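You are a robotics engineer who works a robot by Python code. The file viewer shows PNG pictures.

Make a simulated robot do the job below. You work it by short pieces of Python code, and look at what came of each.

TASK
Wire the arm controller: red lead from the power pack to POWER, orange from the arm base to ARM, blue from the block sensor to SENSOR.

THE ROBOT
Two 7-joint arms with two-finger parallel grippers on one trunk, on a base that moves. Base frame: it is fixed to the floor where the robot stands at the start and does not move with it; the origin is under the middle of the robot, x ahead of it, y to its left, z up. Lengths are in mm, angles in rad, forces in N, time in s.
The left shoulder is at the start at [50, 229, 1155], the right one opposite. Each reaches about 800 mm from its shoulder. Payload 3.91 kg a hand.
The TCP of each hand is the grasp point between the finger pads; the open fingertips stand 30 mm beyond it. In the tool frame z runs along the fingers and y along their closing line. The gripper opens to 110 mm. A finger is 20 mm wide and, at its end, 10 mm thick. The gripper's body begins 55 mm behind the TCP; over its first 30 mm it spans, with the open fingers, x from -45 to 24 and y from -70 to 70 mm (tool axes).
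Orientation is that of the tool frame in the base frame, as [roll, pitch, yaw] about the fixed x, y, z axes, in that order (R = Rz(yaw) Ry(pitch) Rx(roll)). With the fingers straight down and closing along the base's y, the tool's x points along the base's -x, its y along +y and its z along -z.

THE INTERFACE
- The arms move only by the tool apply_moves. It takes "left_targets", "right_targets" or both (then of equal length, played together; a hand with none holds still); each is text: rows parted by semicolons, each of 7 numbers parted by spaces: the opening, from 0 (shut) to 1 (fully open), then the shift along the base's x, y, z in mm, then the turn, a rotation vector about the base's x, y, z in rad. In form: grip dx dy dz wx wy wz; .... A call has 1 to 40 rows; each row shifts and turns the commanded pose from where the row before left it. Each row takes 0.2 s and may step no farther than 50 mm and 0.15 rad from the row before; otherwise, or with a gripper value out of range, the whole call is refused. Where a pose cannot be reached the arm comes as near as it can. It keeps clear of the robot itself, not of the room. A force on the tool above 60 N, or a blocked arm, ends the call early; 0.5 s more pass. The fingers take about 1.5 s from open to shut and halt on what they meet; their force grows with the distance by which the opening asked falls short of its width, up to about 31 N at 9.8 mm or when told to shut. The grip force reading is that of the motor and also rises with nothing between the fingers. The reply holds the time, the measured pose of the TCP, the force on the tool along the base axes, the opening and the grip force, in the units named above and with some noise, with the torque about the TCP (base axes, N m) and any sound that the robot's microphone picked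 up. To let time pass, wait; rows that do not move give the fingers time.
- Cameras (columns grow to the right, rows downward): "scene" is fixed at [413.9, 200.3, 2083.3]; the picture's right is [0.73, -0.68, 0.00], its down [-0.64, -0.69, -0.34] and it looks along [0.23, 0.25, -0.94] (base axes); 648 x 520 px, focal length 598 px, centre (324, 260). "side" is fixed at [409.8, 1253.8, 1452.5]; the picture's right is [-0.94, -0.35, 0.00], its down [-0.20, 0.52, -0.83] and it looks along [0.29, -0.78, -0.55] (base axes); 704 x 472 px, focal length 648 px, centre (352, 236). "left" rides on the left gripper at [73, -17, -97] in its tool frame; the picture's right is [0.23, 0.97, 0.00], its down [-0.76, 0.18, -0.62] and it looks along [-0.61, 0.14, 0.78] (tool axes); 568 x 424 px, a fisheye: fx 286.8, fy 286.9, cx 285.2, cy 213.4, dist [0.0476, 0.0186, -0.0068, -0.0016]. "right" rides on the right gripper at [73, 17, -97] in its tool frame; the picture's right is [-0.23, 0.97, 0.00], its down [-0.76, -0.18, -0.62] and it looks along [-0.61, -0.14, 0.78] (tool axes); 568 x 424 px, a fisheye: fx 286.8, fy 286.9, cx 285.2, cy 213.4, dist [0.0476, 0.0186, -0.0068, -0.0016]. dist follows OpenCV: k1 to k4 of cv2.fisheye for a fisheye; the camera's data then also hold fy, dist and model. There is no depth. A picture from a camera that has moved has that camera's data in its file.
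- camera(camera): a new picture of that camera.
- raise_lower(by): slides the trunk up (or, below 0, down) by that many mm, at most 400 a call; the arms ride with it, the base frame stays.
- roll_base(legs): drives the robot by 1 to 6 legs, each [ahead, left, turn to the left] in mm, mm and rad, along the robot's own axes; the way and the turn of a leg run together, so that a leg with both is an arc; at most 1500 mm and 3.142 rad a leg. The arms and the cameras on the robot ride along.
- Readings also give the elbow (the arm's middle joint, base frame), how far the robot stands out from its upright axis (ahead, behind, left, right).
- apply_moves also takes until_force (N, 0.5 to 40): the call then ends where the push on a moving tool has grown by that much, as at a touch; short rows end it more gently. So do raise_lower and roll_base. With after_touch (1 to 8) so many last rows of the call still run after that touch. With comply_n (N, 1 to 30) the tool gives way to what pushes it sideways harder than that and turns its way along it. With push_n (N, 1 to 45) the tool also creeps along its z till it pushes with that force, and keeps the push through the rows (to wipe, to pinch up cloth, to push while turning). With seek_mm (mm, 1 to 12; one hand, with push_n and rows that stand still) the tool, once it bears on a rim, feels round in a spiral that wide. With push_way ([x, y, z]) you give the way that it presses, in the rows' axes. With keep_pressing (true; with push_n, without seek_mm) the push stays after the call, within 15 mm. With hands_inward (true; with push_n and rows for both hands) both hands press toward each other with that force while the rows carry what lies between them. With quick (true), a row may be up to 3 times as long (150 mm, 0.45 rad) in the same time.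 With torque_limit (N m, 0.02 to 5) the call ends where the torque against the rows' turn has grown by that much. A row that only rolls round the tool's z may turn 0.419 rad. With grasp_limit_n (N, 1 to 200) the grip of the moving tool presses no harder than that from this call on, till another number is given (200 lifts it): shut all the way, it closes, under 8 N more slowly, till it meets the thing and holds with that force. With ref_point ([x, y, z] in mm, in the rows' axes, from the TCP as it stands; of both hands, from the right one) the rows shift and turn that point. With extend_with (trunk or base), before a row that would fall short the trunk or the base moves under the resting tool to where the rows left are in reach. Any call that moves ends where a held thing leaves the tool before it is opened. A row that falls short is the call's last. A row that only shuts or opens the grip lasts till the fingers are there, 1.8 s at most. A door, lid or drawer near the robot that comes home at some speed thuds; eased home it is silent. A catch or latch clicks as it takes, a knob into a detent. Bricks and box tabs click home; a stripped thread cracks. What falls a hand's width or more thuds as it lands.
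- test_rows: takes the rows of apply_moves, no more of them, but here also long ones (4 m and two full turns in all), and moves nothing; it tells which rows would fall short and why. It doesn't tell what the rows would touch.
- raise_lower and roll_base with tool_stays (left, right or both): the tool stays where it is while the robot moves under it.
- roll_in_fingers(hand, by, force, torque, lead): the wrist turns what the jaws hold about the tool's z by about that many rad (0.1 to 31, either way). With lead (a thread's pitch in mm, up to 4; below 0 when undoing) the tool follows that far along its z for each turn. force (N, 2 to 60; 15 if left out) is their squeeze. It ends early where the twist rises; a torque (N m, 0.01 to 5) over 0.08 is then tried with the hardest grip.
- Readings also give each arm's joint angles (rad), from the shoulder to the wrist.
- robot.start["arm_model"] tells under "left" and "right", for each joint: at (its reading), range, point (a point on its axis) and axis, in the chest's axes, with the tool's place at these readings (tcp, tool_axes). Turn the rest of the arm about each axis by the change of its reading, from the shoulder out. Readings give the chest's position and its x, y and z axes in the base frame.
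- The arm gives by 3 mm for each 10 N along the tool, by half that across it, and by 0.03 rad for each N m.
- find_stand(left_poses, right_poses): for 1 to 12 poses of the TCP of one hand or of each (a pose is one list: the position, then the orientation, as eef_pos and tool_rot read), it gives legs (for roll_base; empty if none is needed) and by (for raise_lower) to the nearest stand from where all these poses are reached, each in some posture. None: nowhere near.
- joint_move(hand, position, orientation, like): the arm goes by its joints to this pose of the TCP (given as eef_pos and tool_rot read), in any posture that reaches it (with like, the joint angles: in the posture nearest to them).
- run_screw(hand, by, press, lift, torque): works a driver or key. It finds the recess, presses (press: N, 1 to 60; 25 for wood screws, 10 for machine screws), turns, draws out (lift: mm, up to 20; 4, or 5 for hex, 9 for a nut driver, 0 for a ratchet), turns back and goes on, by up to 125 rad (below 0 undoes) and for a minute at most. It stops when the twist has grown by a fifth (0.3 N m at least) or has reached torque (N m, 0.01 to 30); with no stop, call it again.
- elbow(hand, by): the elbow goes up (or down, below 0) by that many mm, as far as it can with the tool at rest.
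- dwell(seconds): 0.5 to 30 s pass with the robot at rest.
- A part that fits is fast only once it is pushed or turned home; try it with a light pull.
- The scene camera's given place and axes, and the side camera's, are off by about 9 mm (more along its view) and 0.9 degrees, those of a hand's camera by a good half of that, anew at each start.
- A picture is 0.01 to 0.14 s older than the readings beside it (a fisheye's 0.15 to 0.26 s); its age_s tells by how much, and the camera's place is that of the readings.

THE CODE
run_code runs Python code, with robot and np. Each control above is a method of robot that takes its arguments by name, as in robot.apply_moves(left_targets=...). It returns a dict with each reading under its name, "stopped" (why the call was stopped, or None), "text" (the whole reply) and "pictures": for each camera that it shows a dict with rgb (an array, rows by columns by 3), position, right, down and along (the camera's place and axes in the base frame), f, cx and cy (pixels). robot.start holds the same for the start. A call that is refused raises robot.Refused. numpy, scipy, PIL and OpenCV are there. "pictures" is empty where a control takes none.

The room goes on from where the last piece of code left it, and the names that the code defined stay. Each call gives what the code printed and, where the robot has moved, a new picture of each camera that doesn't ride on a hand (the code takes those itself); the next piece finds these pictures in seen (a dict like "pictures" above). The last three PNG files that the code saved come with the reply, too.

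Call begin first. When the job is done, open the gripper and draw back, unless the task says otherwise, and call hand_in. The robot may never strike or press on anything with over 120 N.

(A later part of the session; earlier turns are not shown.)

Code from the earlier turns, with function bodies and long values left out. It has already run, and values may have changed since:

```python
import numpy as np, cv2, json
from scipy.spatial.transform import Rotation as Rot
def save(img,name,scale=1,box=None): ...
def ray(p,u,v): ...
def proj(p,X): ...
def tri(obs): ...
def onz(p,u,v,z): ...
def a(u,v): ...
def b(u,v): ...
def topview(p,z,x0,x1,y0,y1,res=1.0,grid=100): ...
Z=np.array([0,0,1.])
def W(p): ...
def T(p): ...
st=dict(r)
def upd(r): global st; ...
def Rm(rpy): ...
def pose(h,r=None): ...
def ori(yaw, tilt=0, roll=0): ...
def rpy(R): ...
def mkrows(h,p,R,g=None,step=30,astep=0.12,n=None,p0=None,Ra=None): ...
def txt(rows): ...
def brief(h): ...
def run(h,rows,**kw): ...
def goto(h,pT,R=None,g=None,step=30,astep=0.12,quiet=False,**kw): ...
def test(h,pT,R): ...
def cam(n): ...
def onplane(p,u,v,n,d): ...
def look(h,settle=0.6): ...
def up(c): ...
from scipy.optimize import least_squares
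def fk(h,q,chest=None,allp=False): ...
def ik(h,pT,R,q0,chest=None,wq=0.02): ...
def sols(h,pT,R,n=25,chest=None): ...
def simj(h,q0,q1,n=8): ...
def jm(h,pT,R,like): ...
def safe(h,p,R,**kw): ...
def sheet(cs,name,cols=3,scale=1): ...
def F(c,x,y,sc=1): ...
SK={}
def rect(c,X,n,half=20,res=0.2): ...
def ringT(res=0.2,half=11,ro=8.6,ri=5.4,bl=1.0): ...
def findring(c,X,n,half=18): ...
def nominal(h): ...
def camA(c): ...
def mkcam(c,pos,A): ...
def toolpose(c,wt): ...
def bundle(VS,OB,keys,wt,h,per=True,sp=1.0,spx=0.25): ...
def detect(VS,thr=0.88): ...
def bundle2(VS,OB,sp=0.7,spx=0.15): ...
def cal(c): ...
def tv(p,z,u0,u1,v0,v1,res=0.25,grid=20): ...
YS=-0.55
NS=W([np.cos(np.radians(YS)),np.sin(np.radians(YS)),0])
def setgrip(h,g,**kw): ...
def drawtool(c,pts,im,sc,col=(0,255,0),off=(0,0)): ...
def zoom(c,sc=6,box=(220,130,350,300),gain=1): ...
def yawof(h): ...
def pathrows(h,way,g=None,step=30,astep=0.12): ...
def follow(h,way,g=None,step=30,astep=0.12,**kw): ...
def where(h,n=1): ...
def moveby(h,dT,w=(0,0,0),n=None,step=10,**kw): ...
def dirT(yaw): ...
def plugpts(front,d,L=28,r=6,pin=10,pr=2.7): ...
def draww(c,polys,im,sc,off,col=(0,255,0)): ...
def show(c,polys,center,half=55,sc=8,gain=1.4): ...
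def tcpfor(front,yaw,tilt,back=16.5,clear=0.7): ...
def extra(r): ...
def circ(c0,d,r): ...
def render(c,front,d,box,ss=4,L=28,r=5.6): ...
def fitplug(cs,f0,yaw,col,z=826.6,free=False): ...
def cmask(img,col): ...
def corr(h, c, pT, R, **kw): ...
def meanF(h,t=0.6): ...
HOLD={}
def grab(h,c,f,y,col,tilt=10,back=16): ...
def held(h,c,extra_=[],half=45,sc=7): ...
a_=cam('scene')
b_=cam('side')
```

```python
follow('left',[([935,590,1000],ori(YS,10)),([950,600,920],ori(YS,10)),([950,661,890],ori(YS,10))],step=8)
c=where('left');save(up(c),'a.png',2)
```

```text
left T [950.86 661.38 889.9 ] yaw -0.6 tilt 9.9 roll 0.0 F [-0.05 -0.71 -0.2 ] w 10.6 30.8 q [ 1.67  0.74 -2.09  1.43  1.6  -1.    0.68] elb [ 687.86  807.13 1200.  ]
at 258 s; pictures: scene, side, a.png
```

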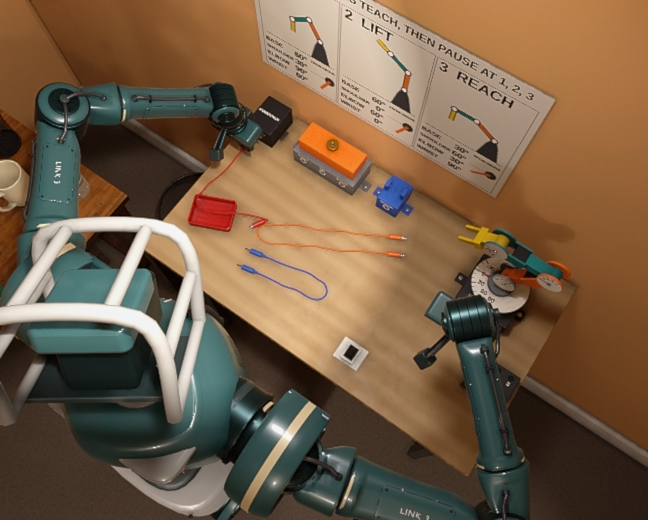

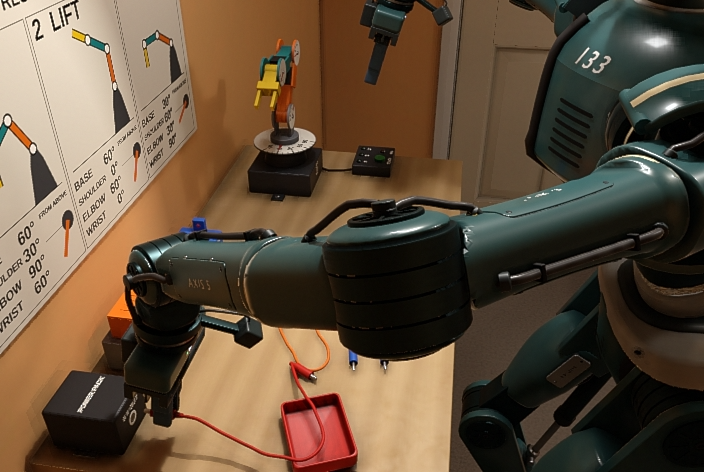

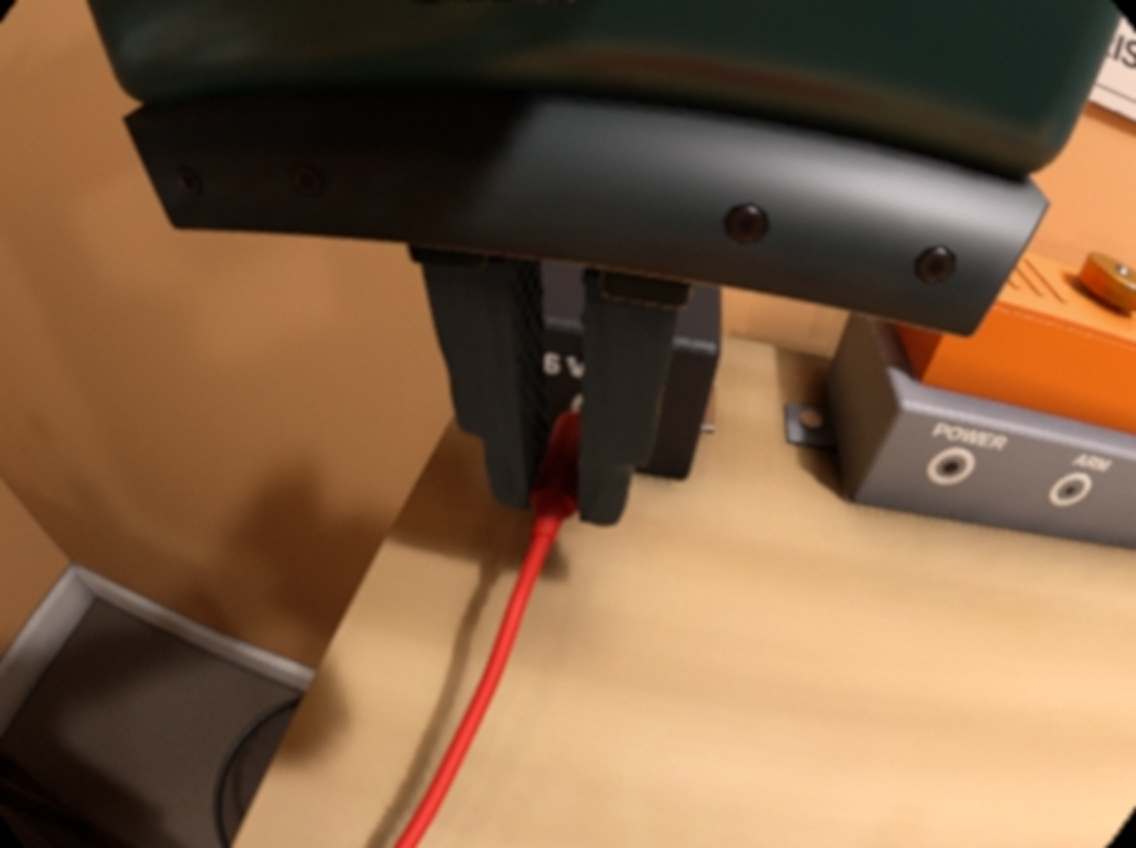

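```python
def refine(c,thr=0.9,skip=(),verbose=True):
    ob=[]
    for k in SK:
        if k in skip or (SK[k]-c['position'])@c['along']<20 or np.linalg.norm(SK[k]-c['position'])>330: continue
        P,sc=findring(c,SK[k],NS,half=15)
        if sc>thr: ob.append((k,proj(c,P),sc))
    A=camA(c);rel=c['position']-c['tp']
    def mk(x):
        Rr=Rot.from_rotvec(x[3:]/1000).as_matrix()
        d=mkcam(c,c['tp']+x[:3]+Rr@rel,Rr@A);d['tp']=c['tp']+x[:3];d['tR']=Rr@c['tR'];return d
    def f(x):
        d=mk(x);return np.concatenate([(proj(d,SK[k])-uv)/0.15 for k,uv,sc in ob]+[x[:3]/0.7,x[3:]/0.8])
    o=least_squares(f,np.zeros(6))
    if verbose: print('rings',[(k,round(float(sc),2)) for k,uv,sc in ob],'shift',T(o.x[:3]),o.x[3:],'res',o.fun[:2*len(ob)]*0.15)
    return mk(o.x)
def frontof(c,h): return c['tp']+c['tR']@HOLD[h]['front']
def rel(c,h,k):
    # plug's front face against the socket: along the axis (negative = still outside), left, up
    e=frontof(c,h)-SK[k];return np.array([e@NS,e@np.cross(Z,NS),e[2]])
def mvs(h,d,**kw):
    return moveby(h,T(d[0]*NS+d[1]*np.cross(Z,NS)+d[2]*Z),**kw)
c=refine(c);e=rel(c,'left','pp');print(e,T(c['tR']@HOLD['left']['d']))
mvs('left',np.array([-16,-32,0])-e,step=6)
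c=refine(where('left'));e=rel(c,'left','pp');print(e)
save(up(c),'a.png',2);save(held('left',c),'b.png')
```

```text
rings [('POWER', 0.97), ('ARM', 0.96)] shift [0.2  0.61 0.03] [-0.   -0.01  0.04] res [ 0.05  0.01 -0.03 -0.01]
[-28.77   0.74  16.99] [ 1.   -0.01 -0.  ]
rings [('POWER', 0.96), ('ARM', 0.97)] shift [ 0.43 -0.25  0.62] [-0.08 -0.07  0.06] res [-0.02  0.01  0.01  0.01]
[-16.08 -31.15   1.16]
at 261 s; pictures: scene, side, a.png, b.png
```

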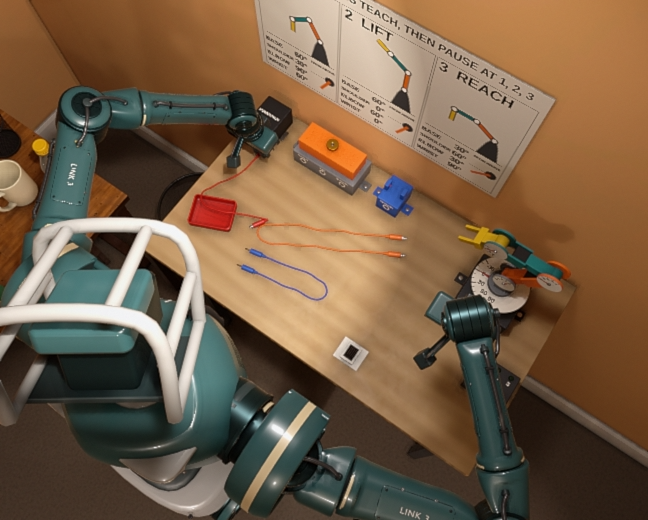

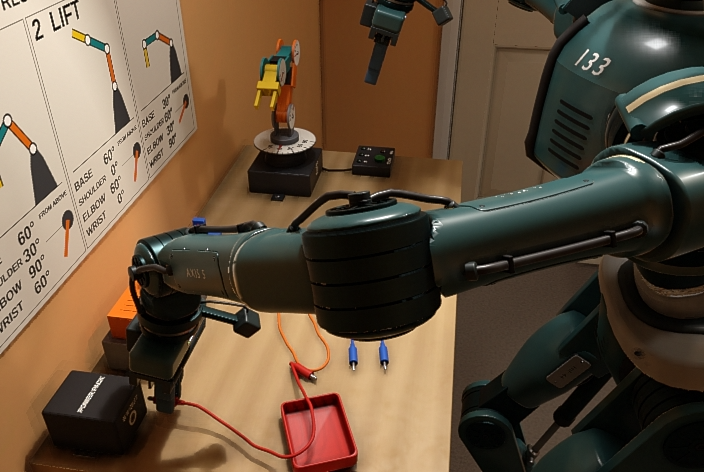

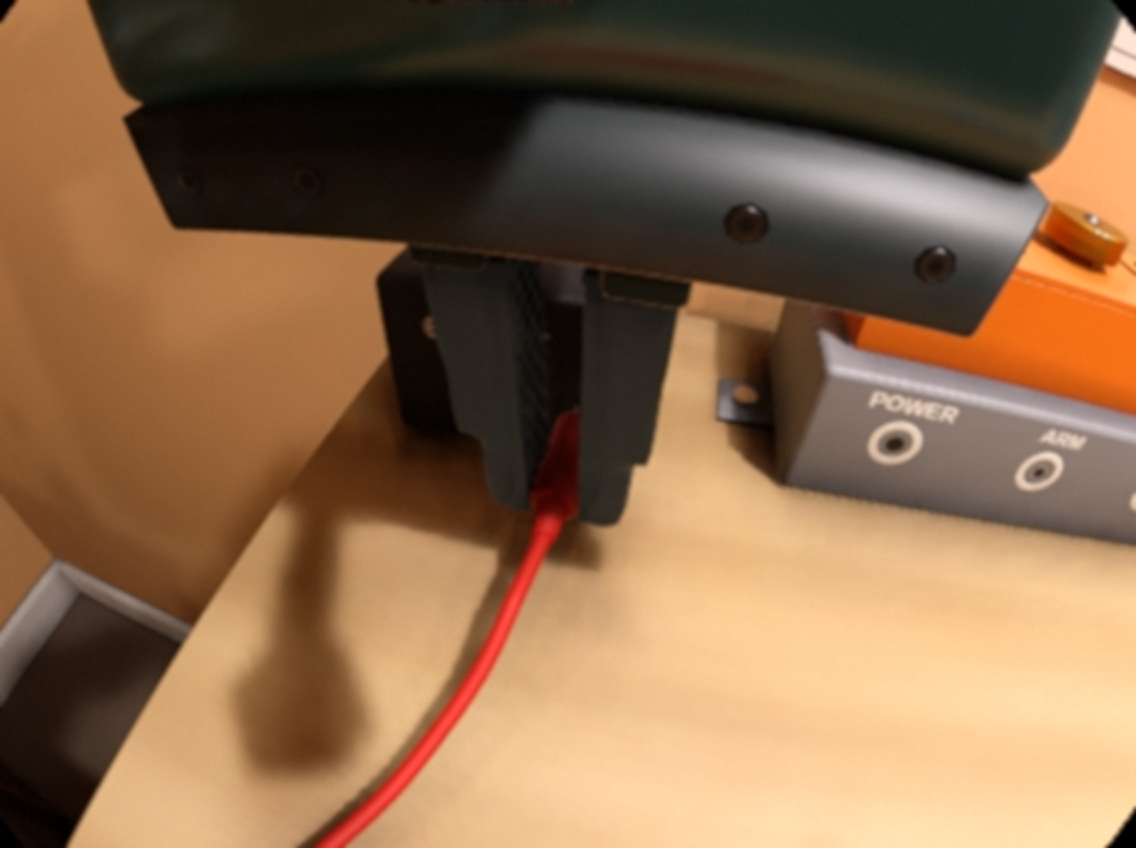

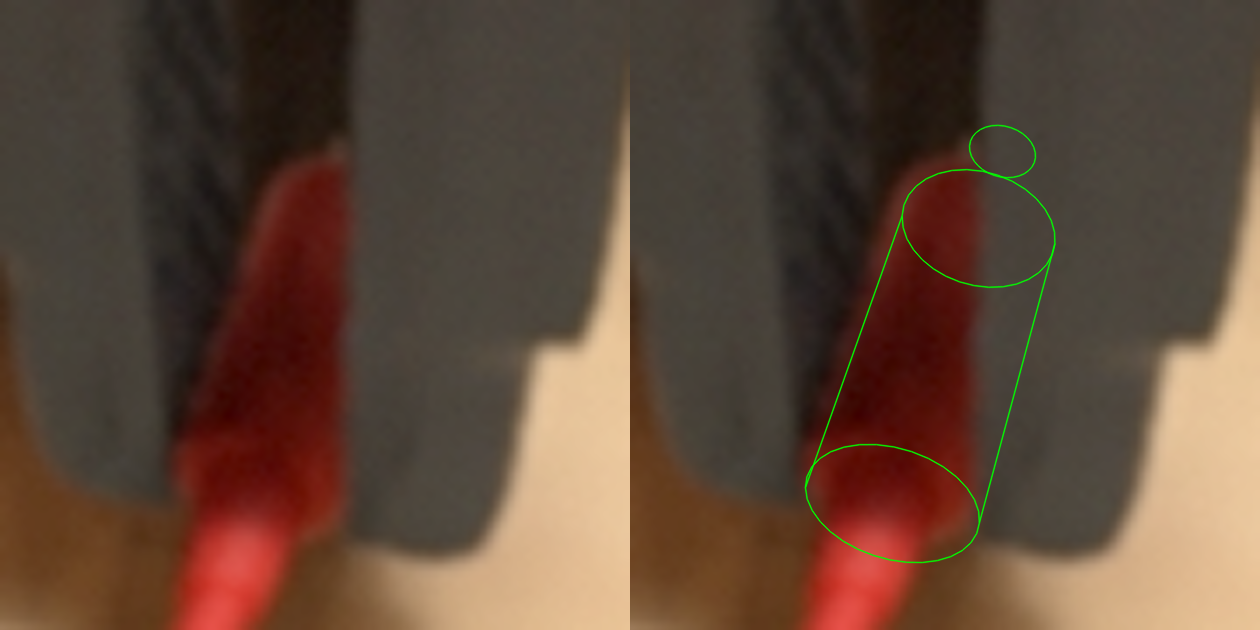

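```python
mvs('left',np.array([-14,0,0])-e,step=6)
follow('right',[([800,250,1050],ori(30,15)),([880,420,960],ori(80,25)),([915,510,900],ori(85,28))],g=1.0,step=25)
cl=refine(where('left'));e=rel(cl,'left','pp');print(e)
cr=refine(where('right'))
def ringpoly(k,r=8.6): return np.vstack([circ(SK[k],NS,r),circ(SK[k],NS,r)[:1]])
def sideshow(cv_,ch,h,k,half=32,sc=11):
    f=frontof(ch,h);d=ch['tR']@HOLD[h]['d']
    return show(cv_,plugpts(f,d,r=6,pin=9.5)+[ringpoly(k),np.array([SK[k],SK[k]-NS*40])],SK[k]-NS*15,half,sc,1.6)
save(up(cr),'a.png',2);save(sideshow(cr,cl,'left','pp'),'b.png')
```

```text
right T [915.06 508.9  900.1 ] yaw 85.0 tilt 27.8 roll 0.1 F [ 0.05 -0.73  0.5 ] w 110.0 0.1 q [ 1.21  0.01 -1.4   1.07  1.41 -1.11 -0.5 ] elb [ 737.5   172.71 1083.4 ]
rings [] shift [0. 0. 0.] [0. 0. 0.] res []
[-13.51  -0.13  -1.39]
rings [('ARM', 0.97)] shift [ 0.44 -0.69 -0.  ] [-0.04 -0.04 -0.06] res [-0.02 -0.01]
at 268 s; pictures: scene, side, a.png, b.png
```

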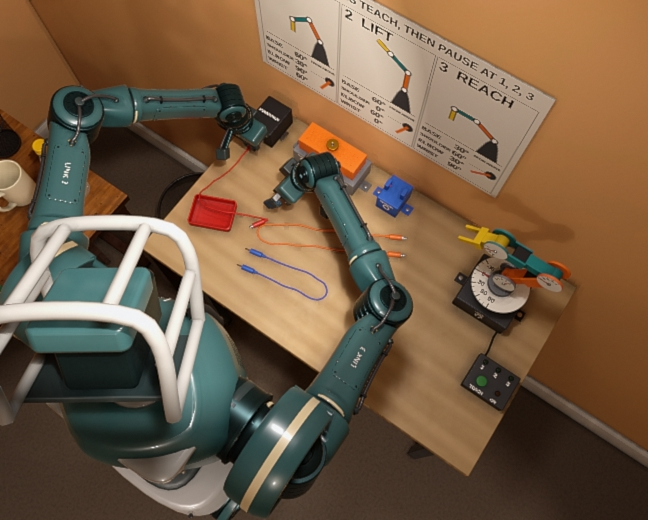

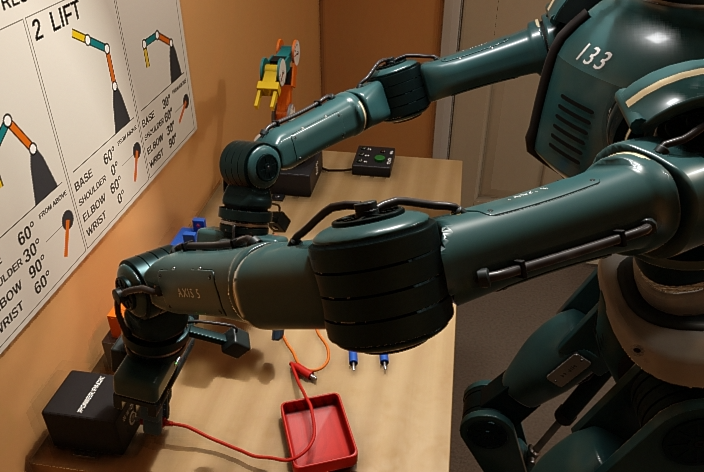

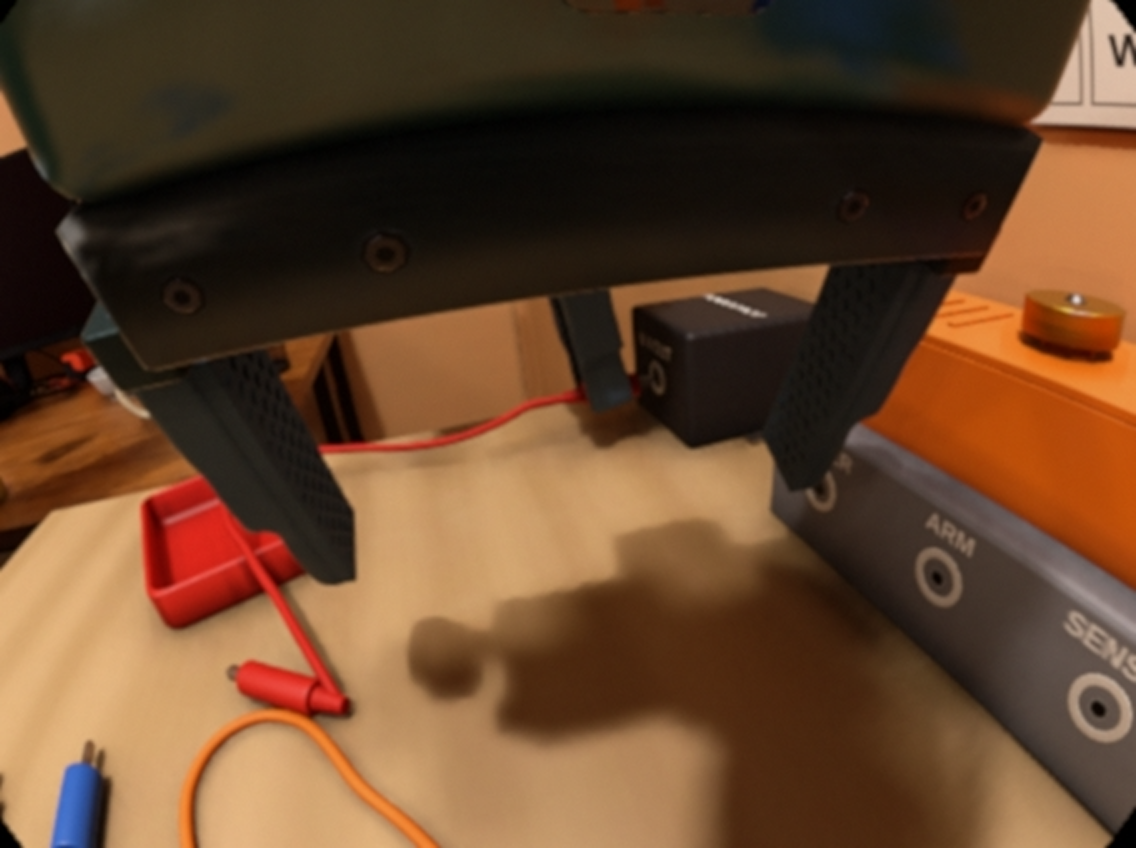

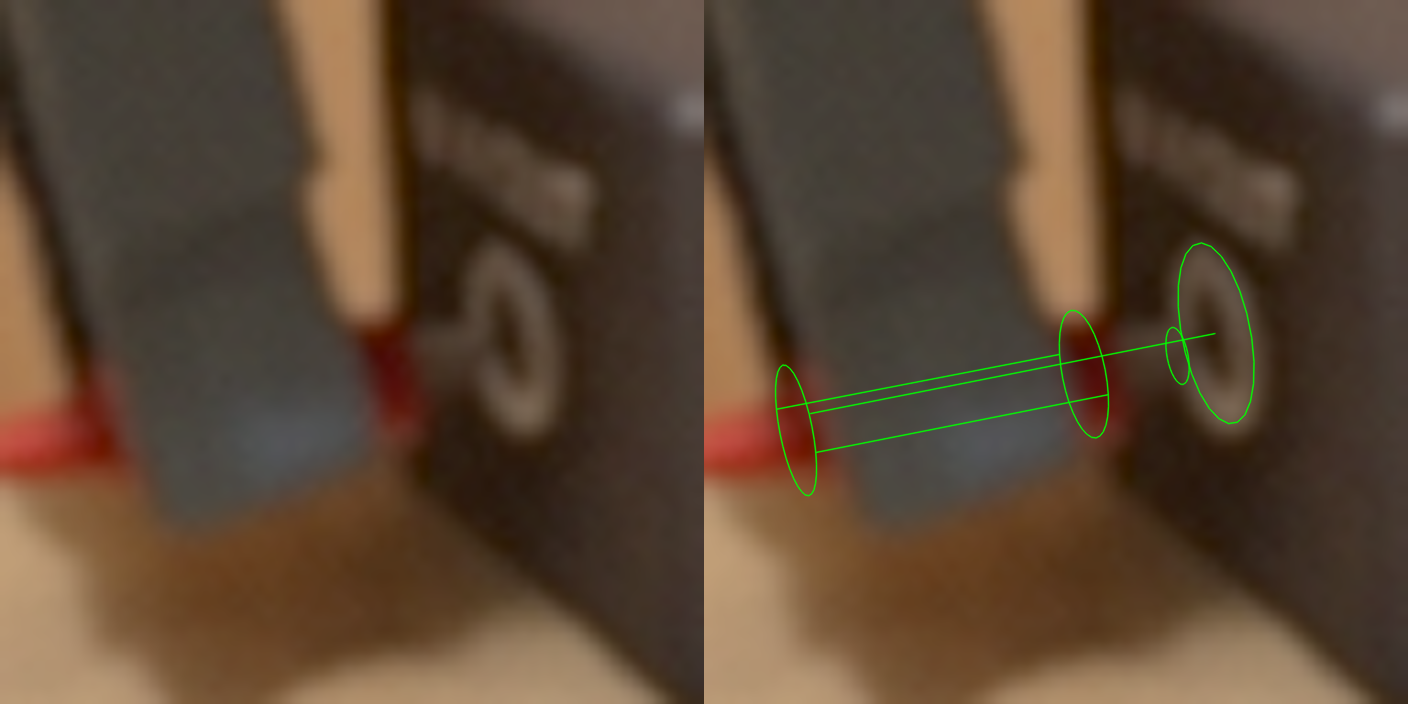

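```python
def status(h,k,viewer=None,name='b.png'):
    F_=meanF(h);ch=refine(where(h),skip=(k,));e=rel(ch,h,k);print('F',F_,'rel',e,'torque',T(st[h+'_wrist_torque']),'w',st[h+'_grip_width'])
    if viewer:
        cv_=refine(where(viewer),skip=(k,),verbose=False);save(sideshow(cv_,ch,h,k),name)
    return ch,e,F_
mvs('left',[0,0,0.6])
mvs('left',[8,0,0],n=16,until_force=4)
ch,e,F_=status('left','pp','right')
```

```text
>> stopped in row 14 (left hand): the force on the tool changed by as much as was asked; the commanded pose now lies on the row's line, as far along as the tool got | stopped in row 14 (left hand): the force on the tool changed by as much as was asked; the commanded pose now lies on the row's line, as far along as the tool got
rings [] shift [0. 0. 0.] [0. 0. 0.] res []
F [-0.42 -0.09 -0.45] rel [-9.2  -0.95 -0.22] torque [-0.02  0.05 -0.01] w 10.6
at 274 s; pictures: scene, side, b.png
```

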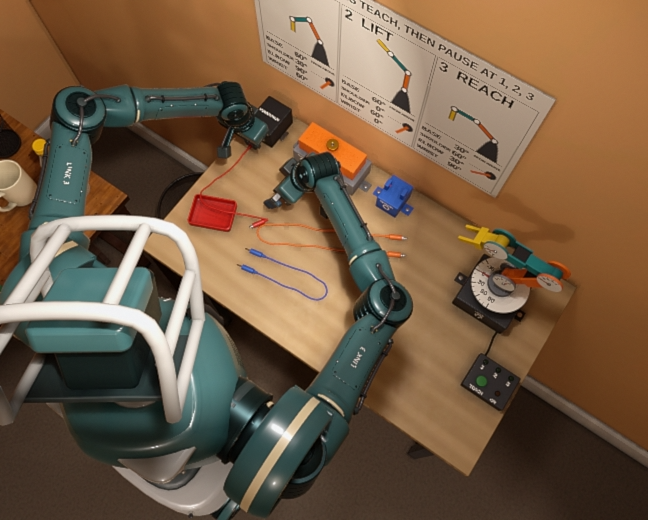

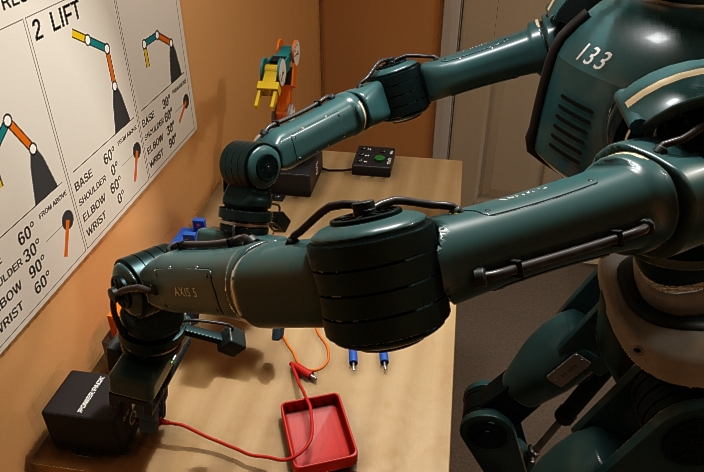

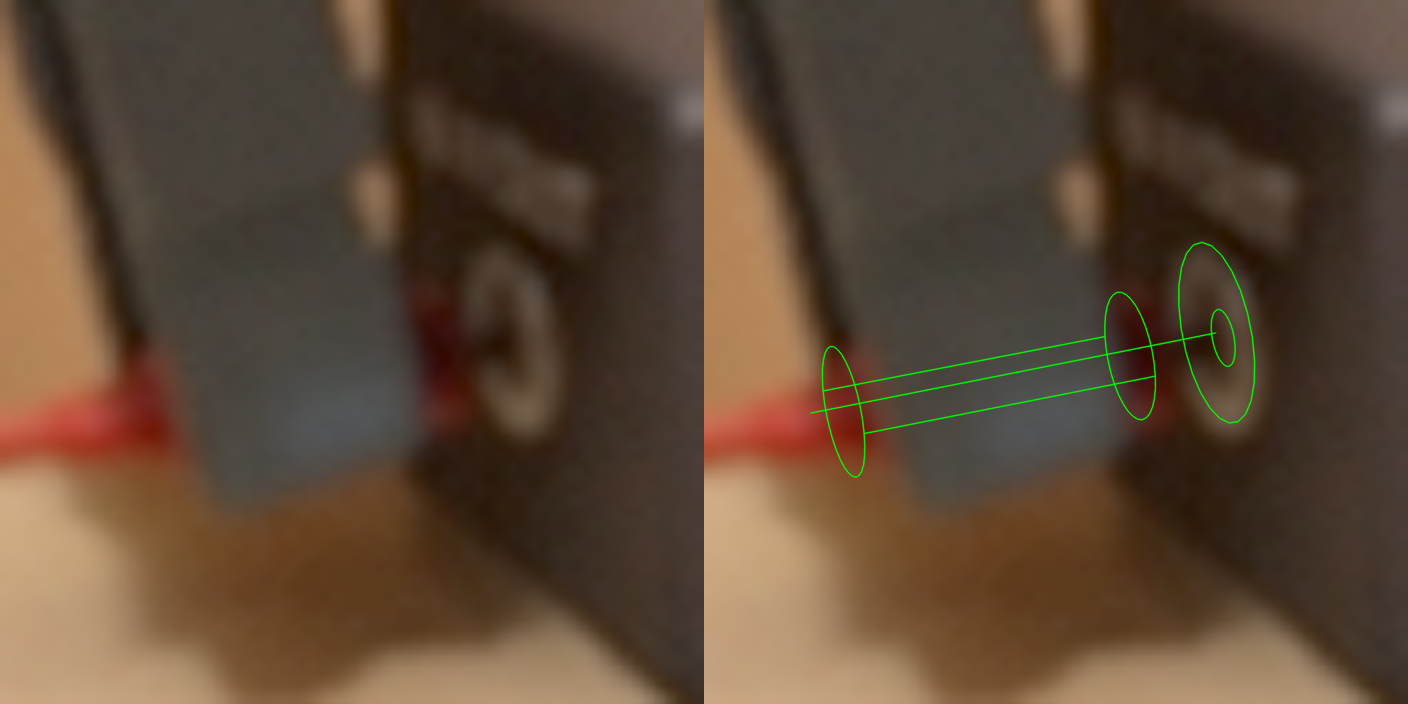

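```python
for i in range(3):
    mvs('left',[0.6,0,0],n=2)
    F_=meanF('left',0.8);print(F_,T(pose('left')[0]),T(st['left_wrist_torque']))
    if F_[0]<-8:break
ch,e,F_=status('left','pp','right')
```

```text
[-2.73  0.35  1.03] [969.63 660.15 872.8 ] [ 0.    0.05 -0.02]
[-3.59  0.47  0.7 ] [969.63 660.15 872.8 ] [0.02 0.02 0.03]
[-4.46 -0.52  1.14] [969.94 660.19 872.9 ] [-0.01  0.05 -0.01]
rings [] shift [0. 0. 0.] [0. 0. 0.] res []
F [-4.7  -0.23  1.08] rel [-8.75 -0.31 -0.46] torque [0.01 0.11 0.02] w 10.6
at 280 s; pictures: scene, side, b.png
```

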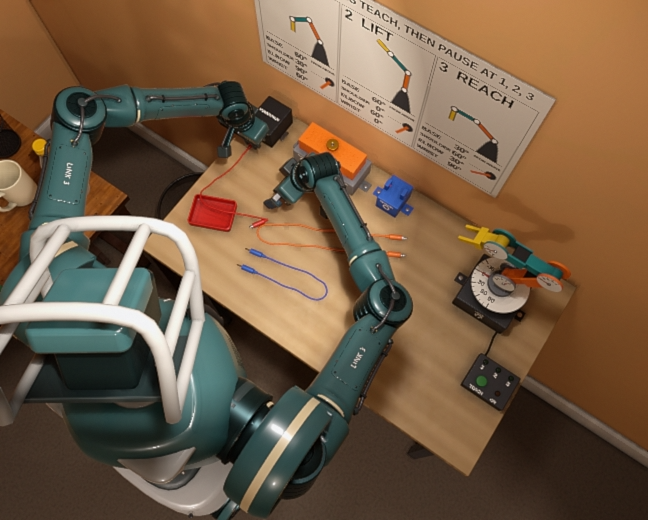

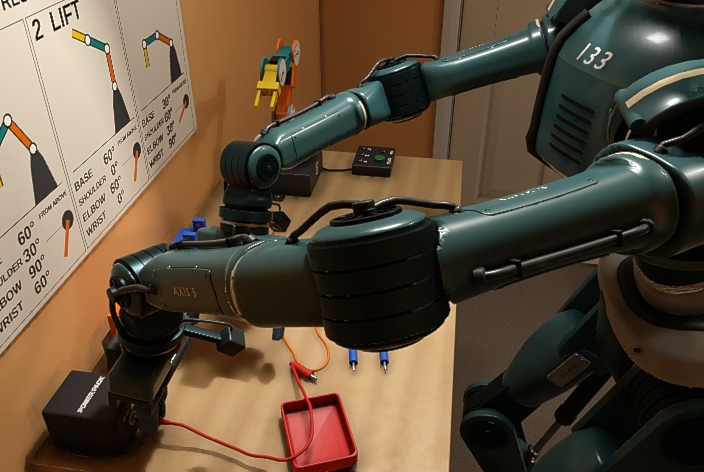

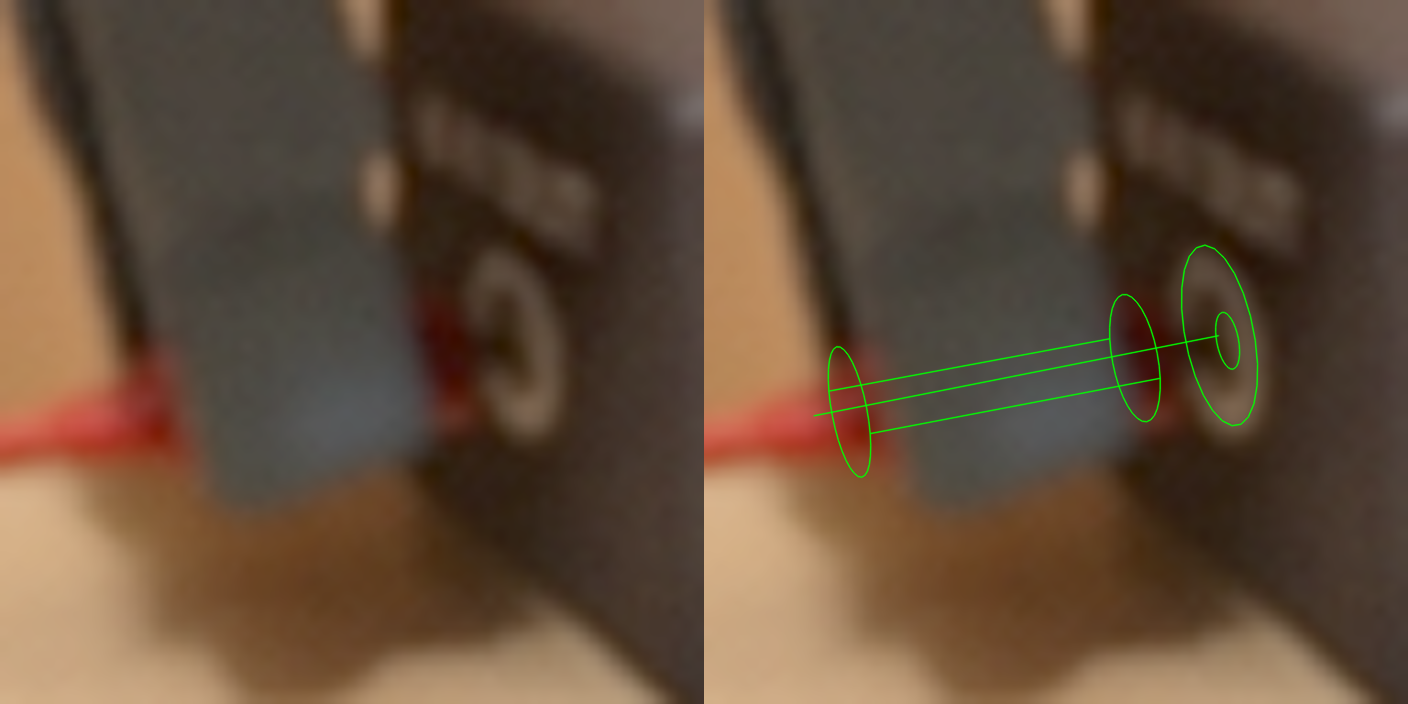

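```python
def seek(h,push=14,mm=3):
    r=upd(robot.apply_moves(**{h+'_targets':'0 0 0 0 0 0 0; 0 0 0 0 0 0 0'},push_n=push,seek_mm=mm,push_way=[float(x) for x in NS]));extra(r);brief(h);return r
r=seek('left')
ch,e,F_=status('left','pp','right')
save(held('left',ch),'a.png')
```

```text
>> stopped in row 2 (left hand): it sank and bears again, or is held from two sides; the commanded pose is now the measured one | the left tool went since the first touch: [7.6, 1.6, 1.0] | heard: snap | stopped in row 2 (left hand): it sank and bears again, or is held from two sides; the commanded pose is now the measured one
left T [978.9 660.9 874.7] yaw -0.6 tilt 7.3 roll 0.1 F [-2.74  0.09  1.1 ] w 10.6 30.8 q [ 1.58  0.62 -2.04  1.19  1.69 -1.03  0.54] elb [ 708.11  781.22 1184.  ]
rings [] shift [0. 0. 0.] [0. 0. 0.] res []
F [-3.46  0.02  1.63] rel [-2.06 -0.1   0.84] torque [-0.    0.03  0.03] w 10.6
at 285 s; pictures: scene, side, b.png, a.png
```

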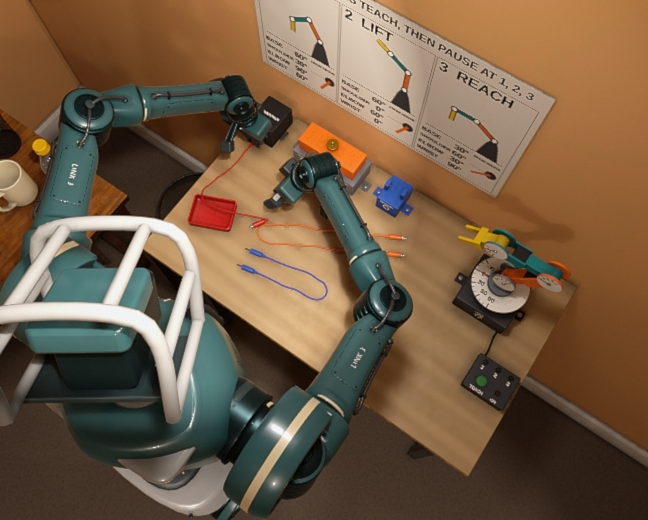

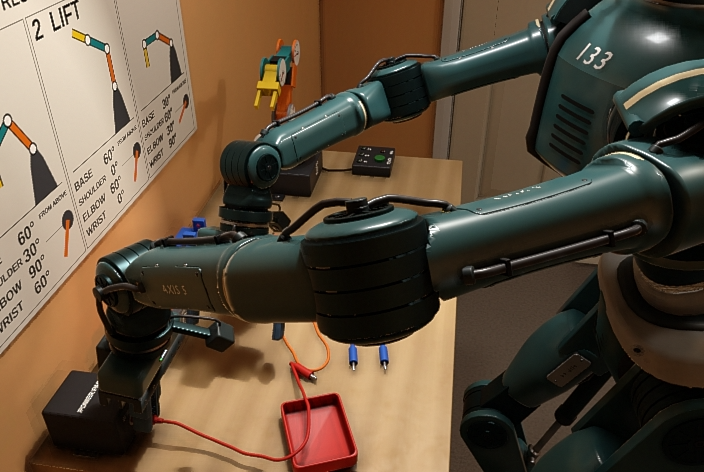

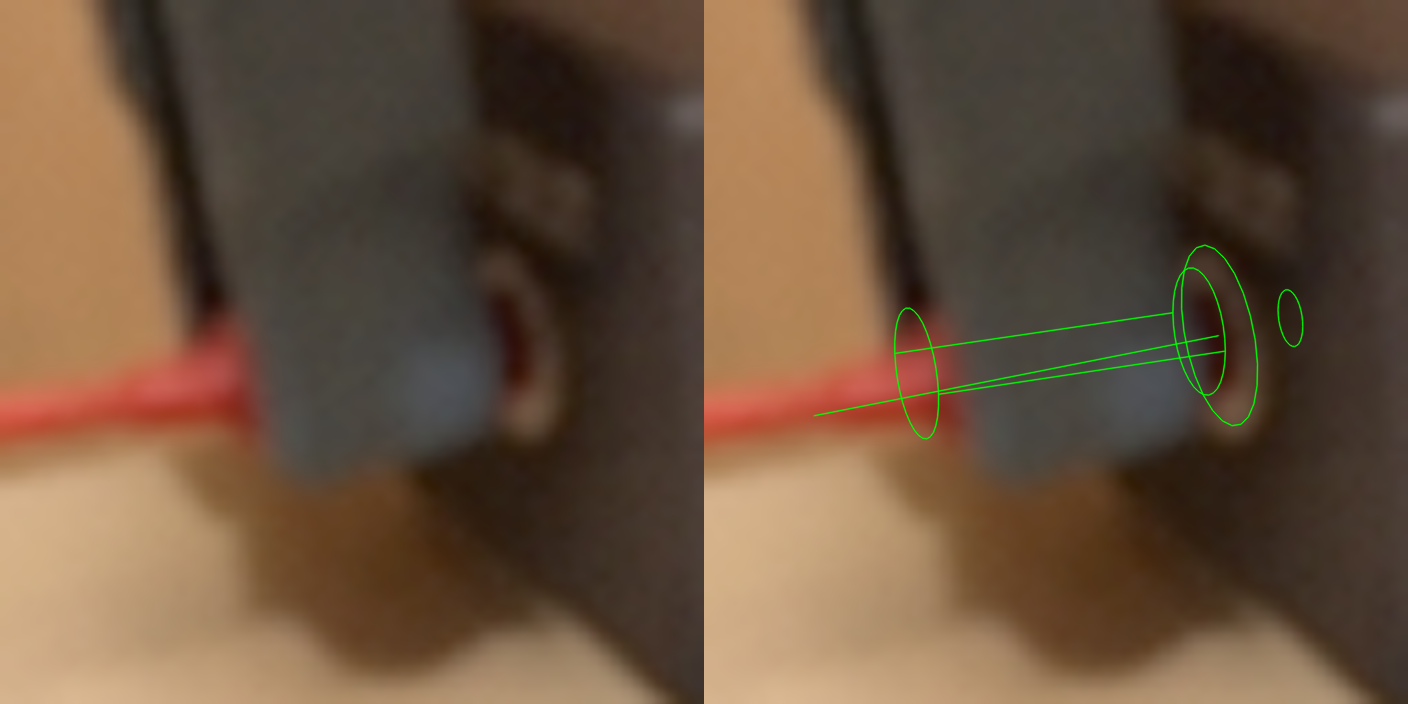

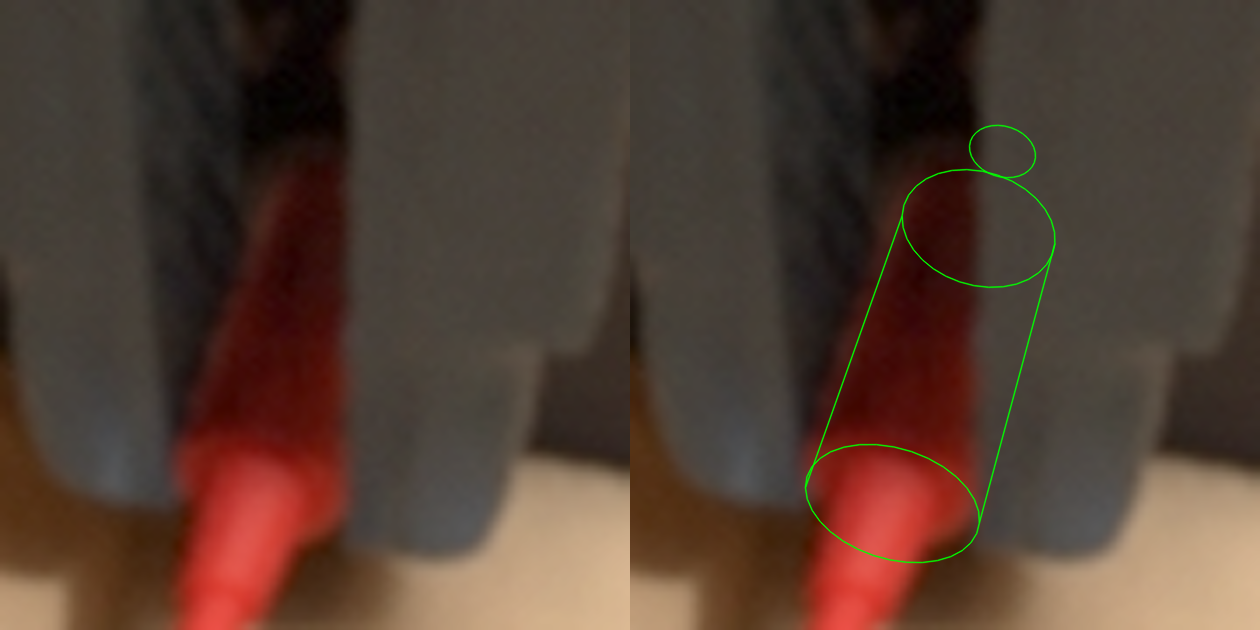

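```python
def home_and_pull(h,push=10,pull=2.5):
    p0=T(pose(h)[0]);F0=meanF(h)
    for i in range(8):
        mvs(h,[0.8,0,0],n=2);F_=meanF(h);print('push',F_,T(pose(h)[0])-p0)
        if F_[0]<-push:break
    for i in range(12):
        mvs(h,[-0.6 if F_[0]>-4 else -1.2,0,0],n=2);F_=meanF(h);print('back',F_,T(pose(h)[0])-p0)
        if F_[0]>pull:break
    mvs(h,[F_[0]*0.3+0.3,0,0],n=2);print('rest',meanF(h),T(pose(h)[0])-p0)
home_and_pull('left')
```

```text
push [-4.16  0.94  2.35] [ 0.08 -0.12  0.  ]
push [-5.88 -0.14  2.65] [ 0.08 -0.12  0.  ]
push [-9.36  0.27  3.5 ] [ 0.17 -0.14  0.1 ]
push [-9.62  0.07  3.22] [ 0.17 -0.14  0.1 ]
push [-12.88   0.62   3.66] [ 0.29 -0.06  0.2 ]
back [-9.73  0.49  3.05] [ 0.17 -0.14  0.1 ]
back [-5.5  -0.17  0.34] [ 0.2  -0.04  0.1 ]
back [-3.35  0.74  0.56] [ 0.08 -0.12  0.  ]
back [-2.57 -0.77 -0.06] [0. 0. 0.]
back [-1.02 -0.05  1.93] [-0.02 -0.1  -0.1 ]
back [0.01 0.04 2.14] [-0.12 -0.08 -0.1 ]
back [ 2.82 -0.63  1.84] [-0.22 -0.06 -0.2 ]
rest [-0.05  0.21  3.03] [-0.12 -0.08 -0.1 ]
at 300 s; pictures: scene, side
```

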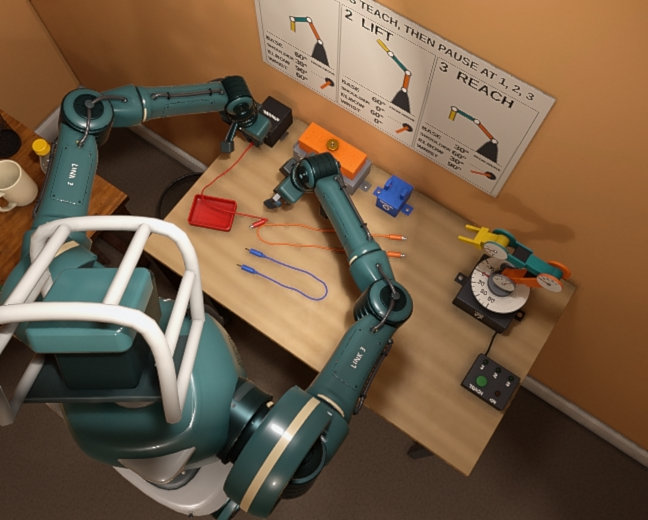

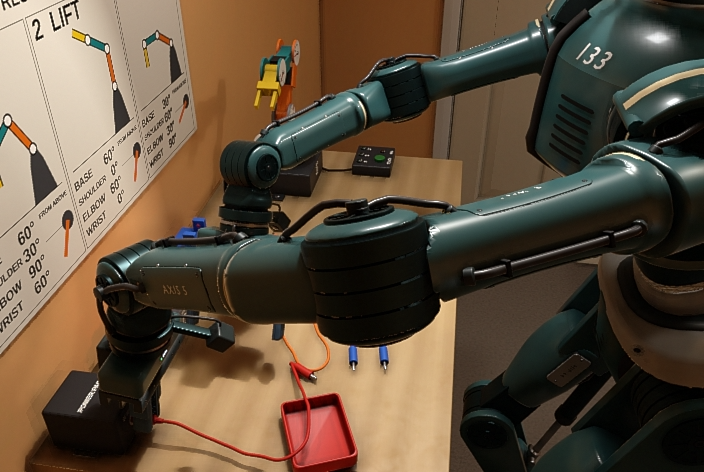

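```python
def release(h,g=0.25):
    F_=meanF(h);mvs(h,[0,F_[1]*0.2,F_[2]*0.28]);print(meanF(h))
    setgrip(h,g)
    mvs(h,[-6,0,30],step=8,until_force=5);mvs(h,[-25,0,25],step=12);brief(h)
release('left')
cr=refine(where('right'));cl=refine(where('left'))
def seated(c,k,half=32,sc=11): return show(c,plugpts(SK[k],NS,r=6,pin=0,pr=8.6),SK[k]-NS*15,half,sc,1.6)
save(np.vstack([seated(cr,'pp'),seated(cl,'pp')]),'a.png')
```

```text
[0.61 0.29 0.41]
left T [948.61 660.95 928.6 ] yaw -0.6 tilt 7.5 roll 0.1 F [-0.69 -0.36 -0.4 ] w 27.5 0.0 q [ 1.71  0.75 -2.02  1.43  1.64 -1.13  0.65] elb [ 681.84  811.41 1212.4 ]
rings [('ARM', 0.95)] shift [ 0.57 -0.8   0.07] [-0.05 -0.06 -0.07] res [-0.02 -0.01]
rings [('SENSOR', 0.91)] shift [ 0.22  0.2  -0.08] [ 0.05 -0.01  0.08] res [0.01 0.01]
at 307 s; pictures: scene, side, a.png
```

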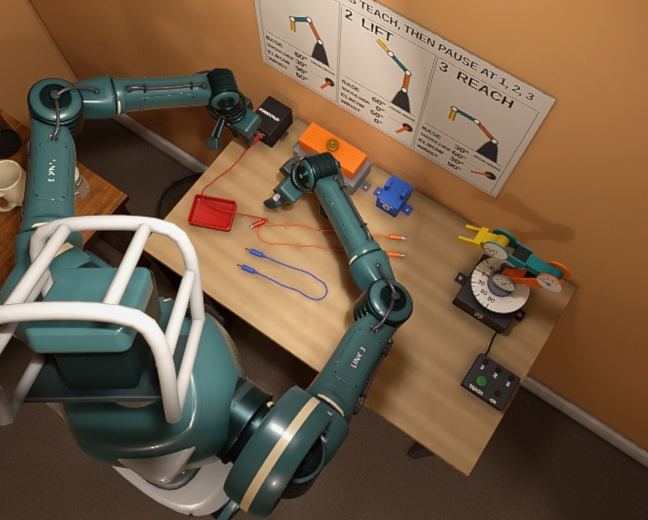

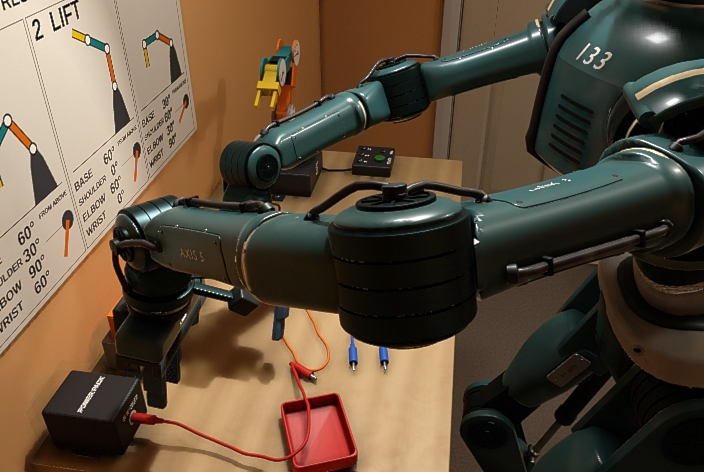

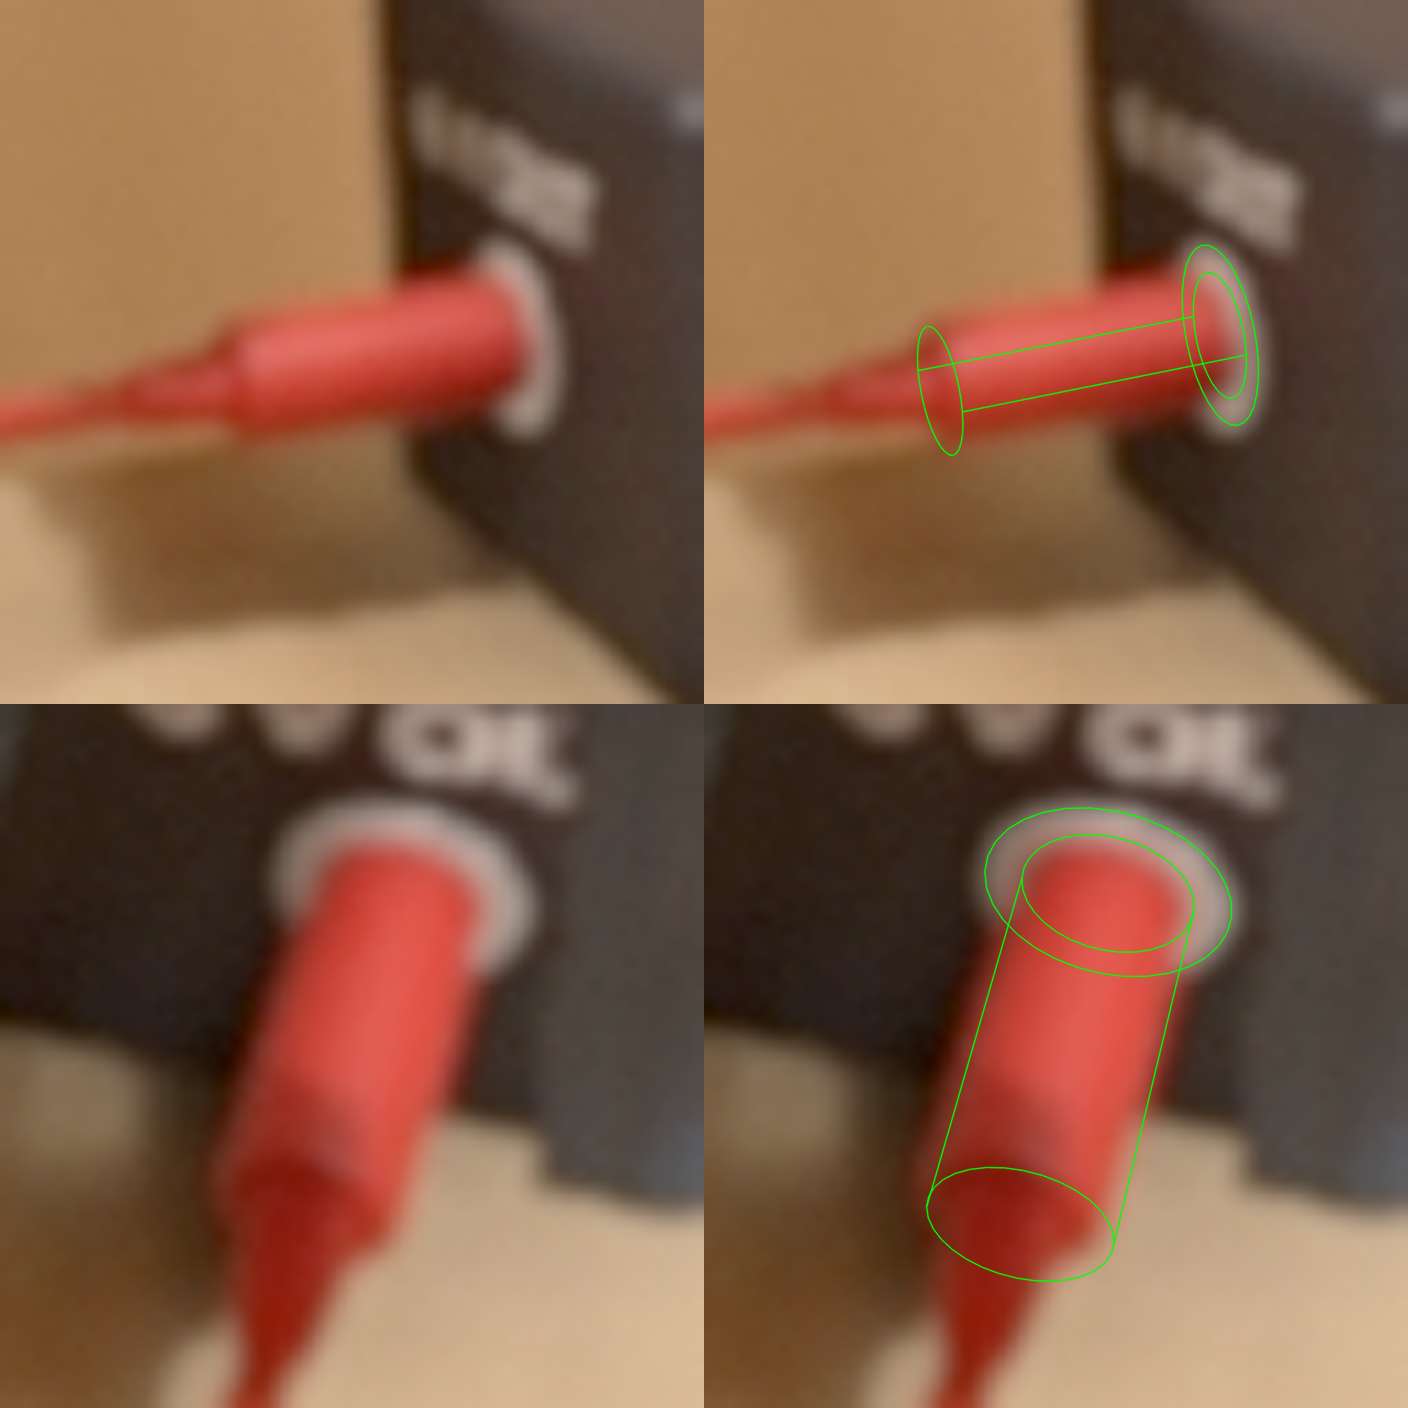

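```python
follow('right',[([880,400,970],ori(70,20)),([780,200,1050],ori(20,15))],step=25)
follow('left',[([880,620,960],ori(0,0)),([850,560,930],ori(0,-5))],g=0.6)
c=where('left');save(up(c),'a.png',2);save(tv(c,826,740,960,470,700,0.22,20),'b.png')
```

```text
right T [ 781.09  199.44 1048.3 ] yaw 19.9 tilt 15.1 roll 0.2 F [-1.12  0.04 -0.1 ] w 110.0 0.1 q [ 1.43  0.98 -1.22  2.27  1.45 -1.64  0.91] elb [ 633.99  -92.74 1162.6 ]
left T [847.34 560.2  930.8 ] yaw -0.1 tilt -5.3 roll 0.0 F [-0.91 -0.42 -0.1 ] w 65.7 0.0 q [ 1.74  0.66 -2.01  1.72  1.74 -1.27  0.98] elb [ 695.96  789.81 1222.  ]
at 313 s; pictures: scene, side, a.png, b.png
```

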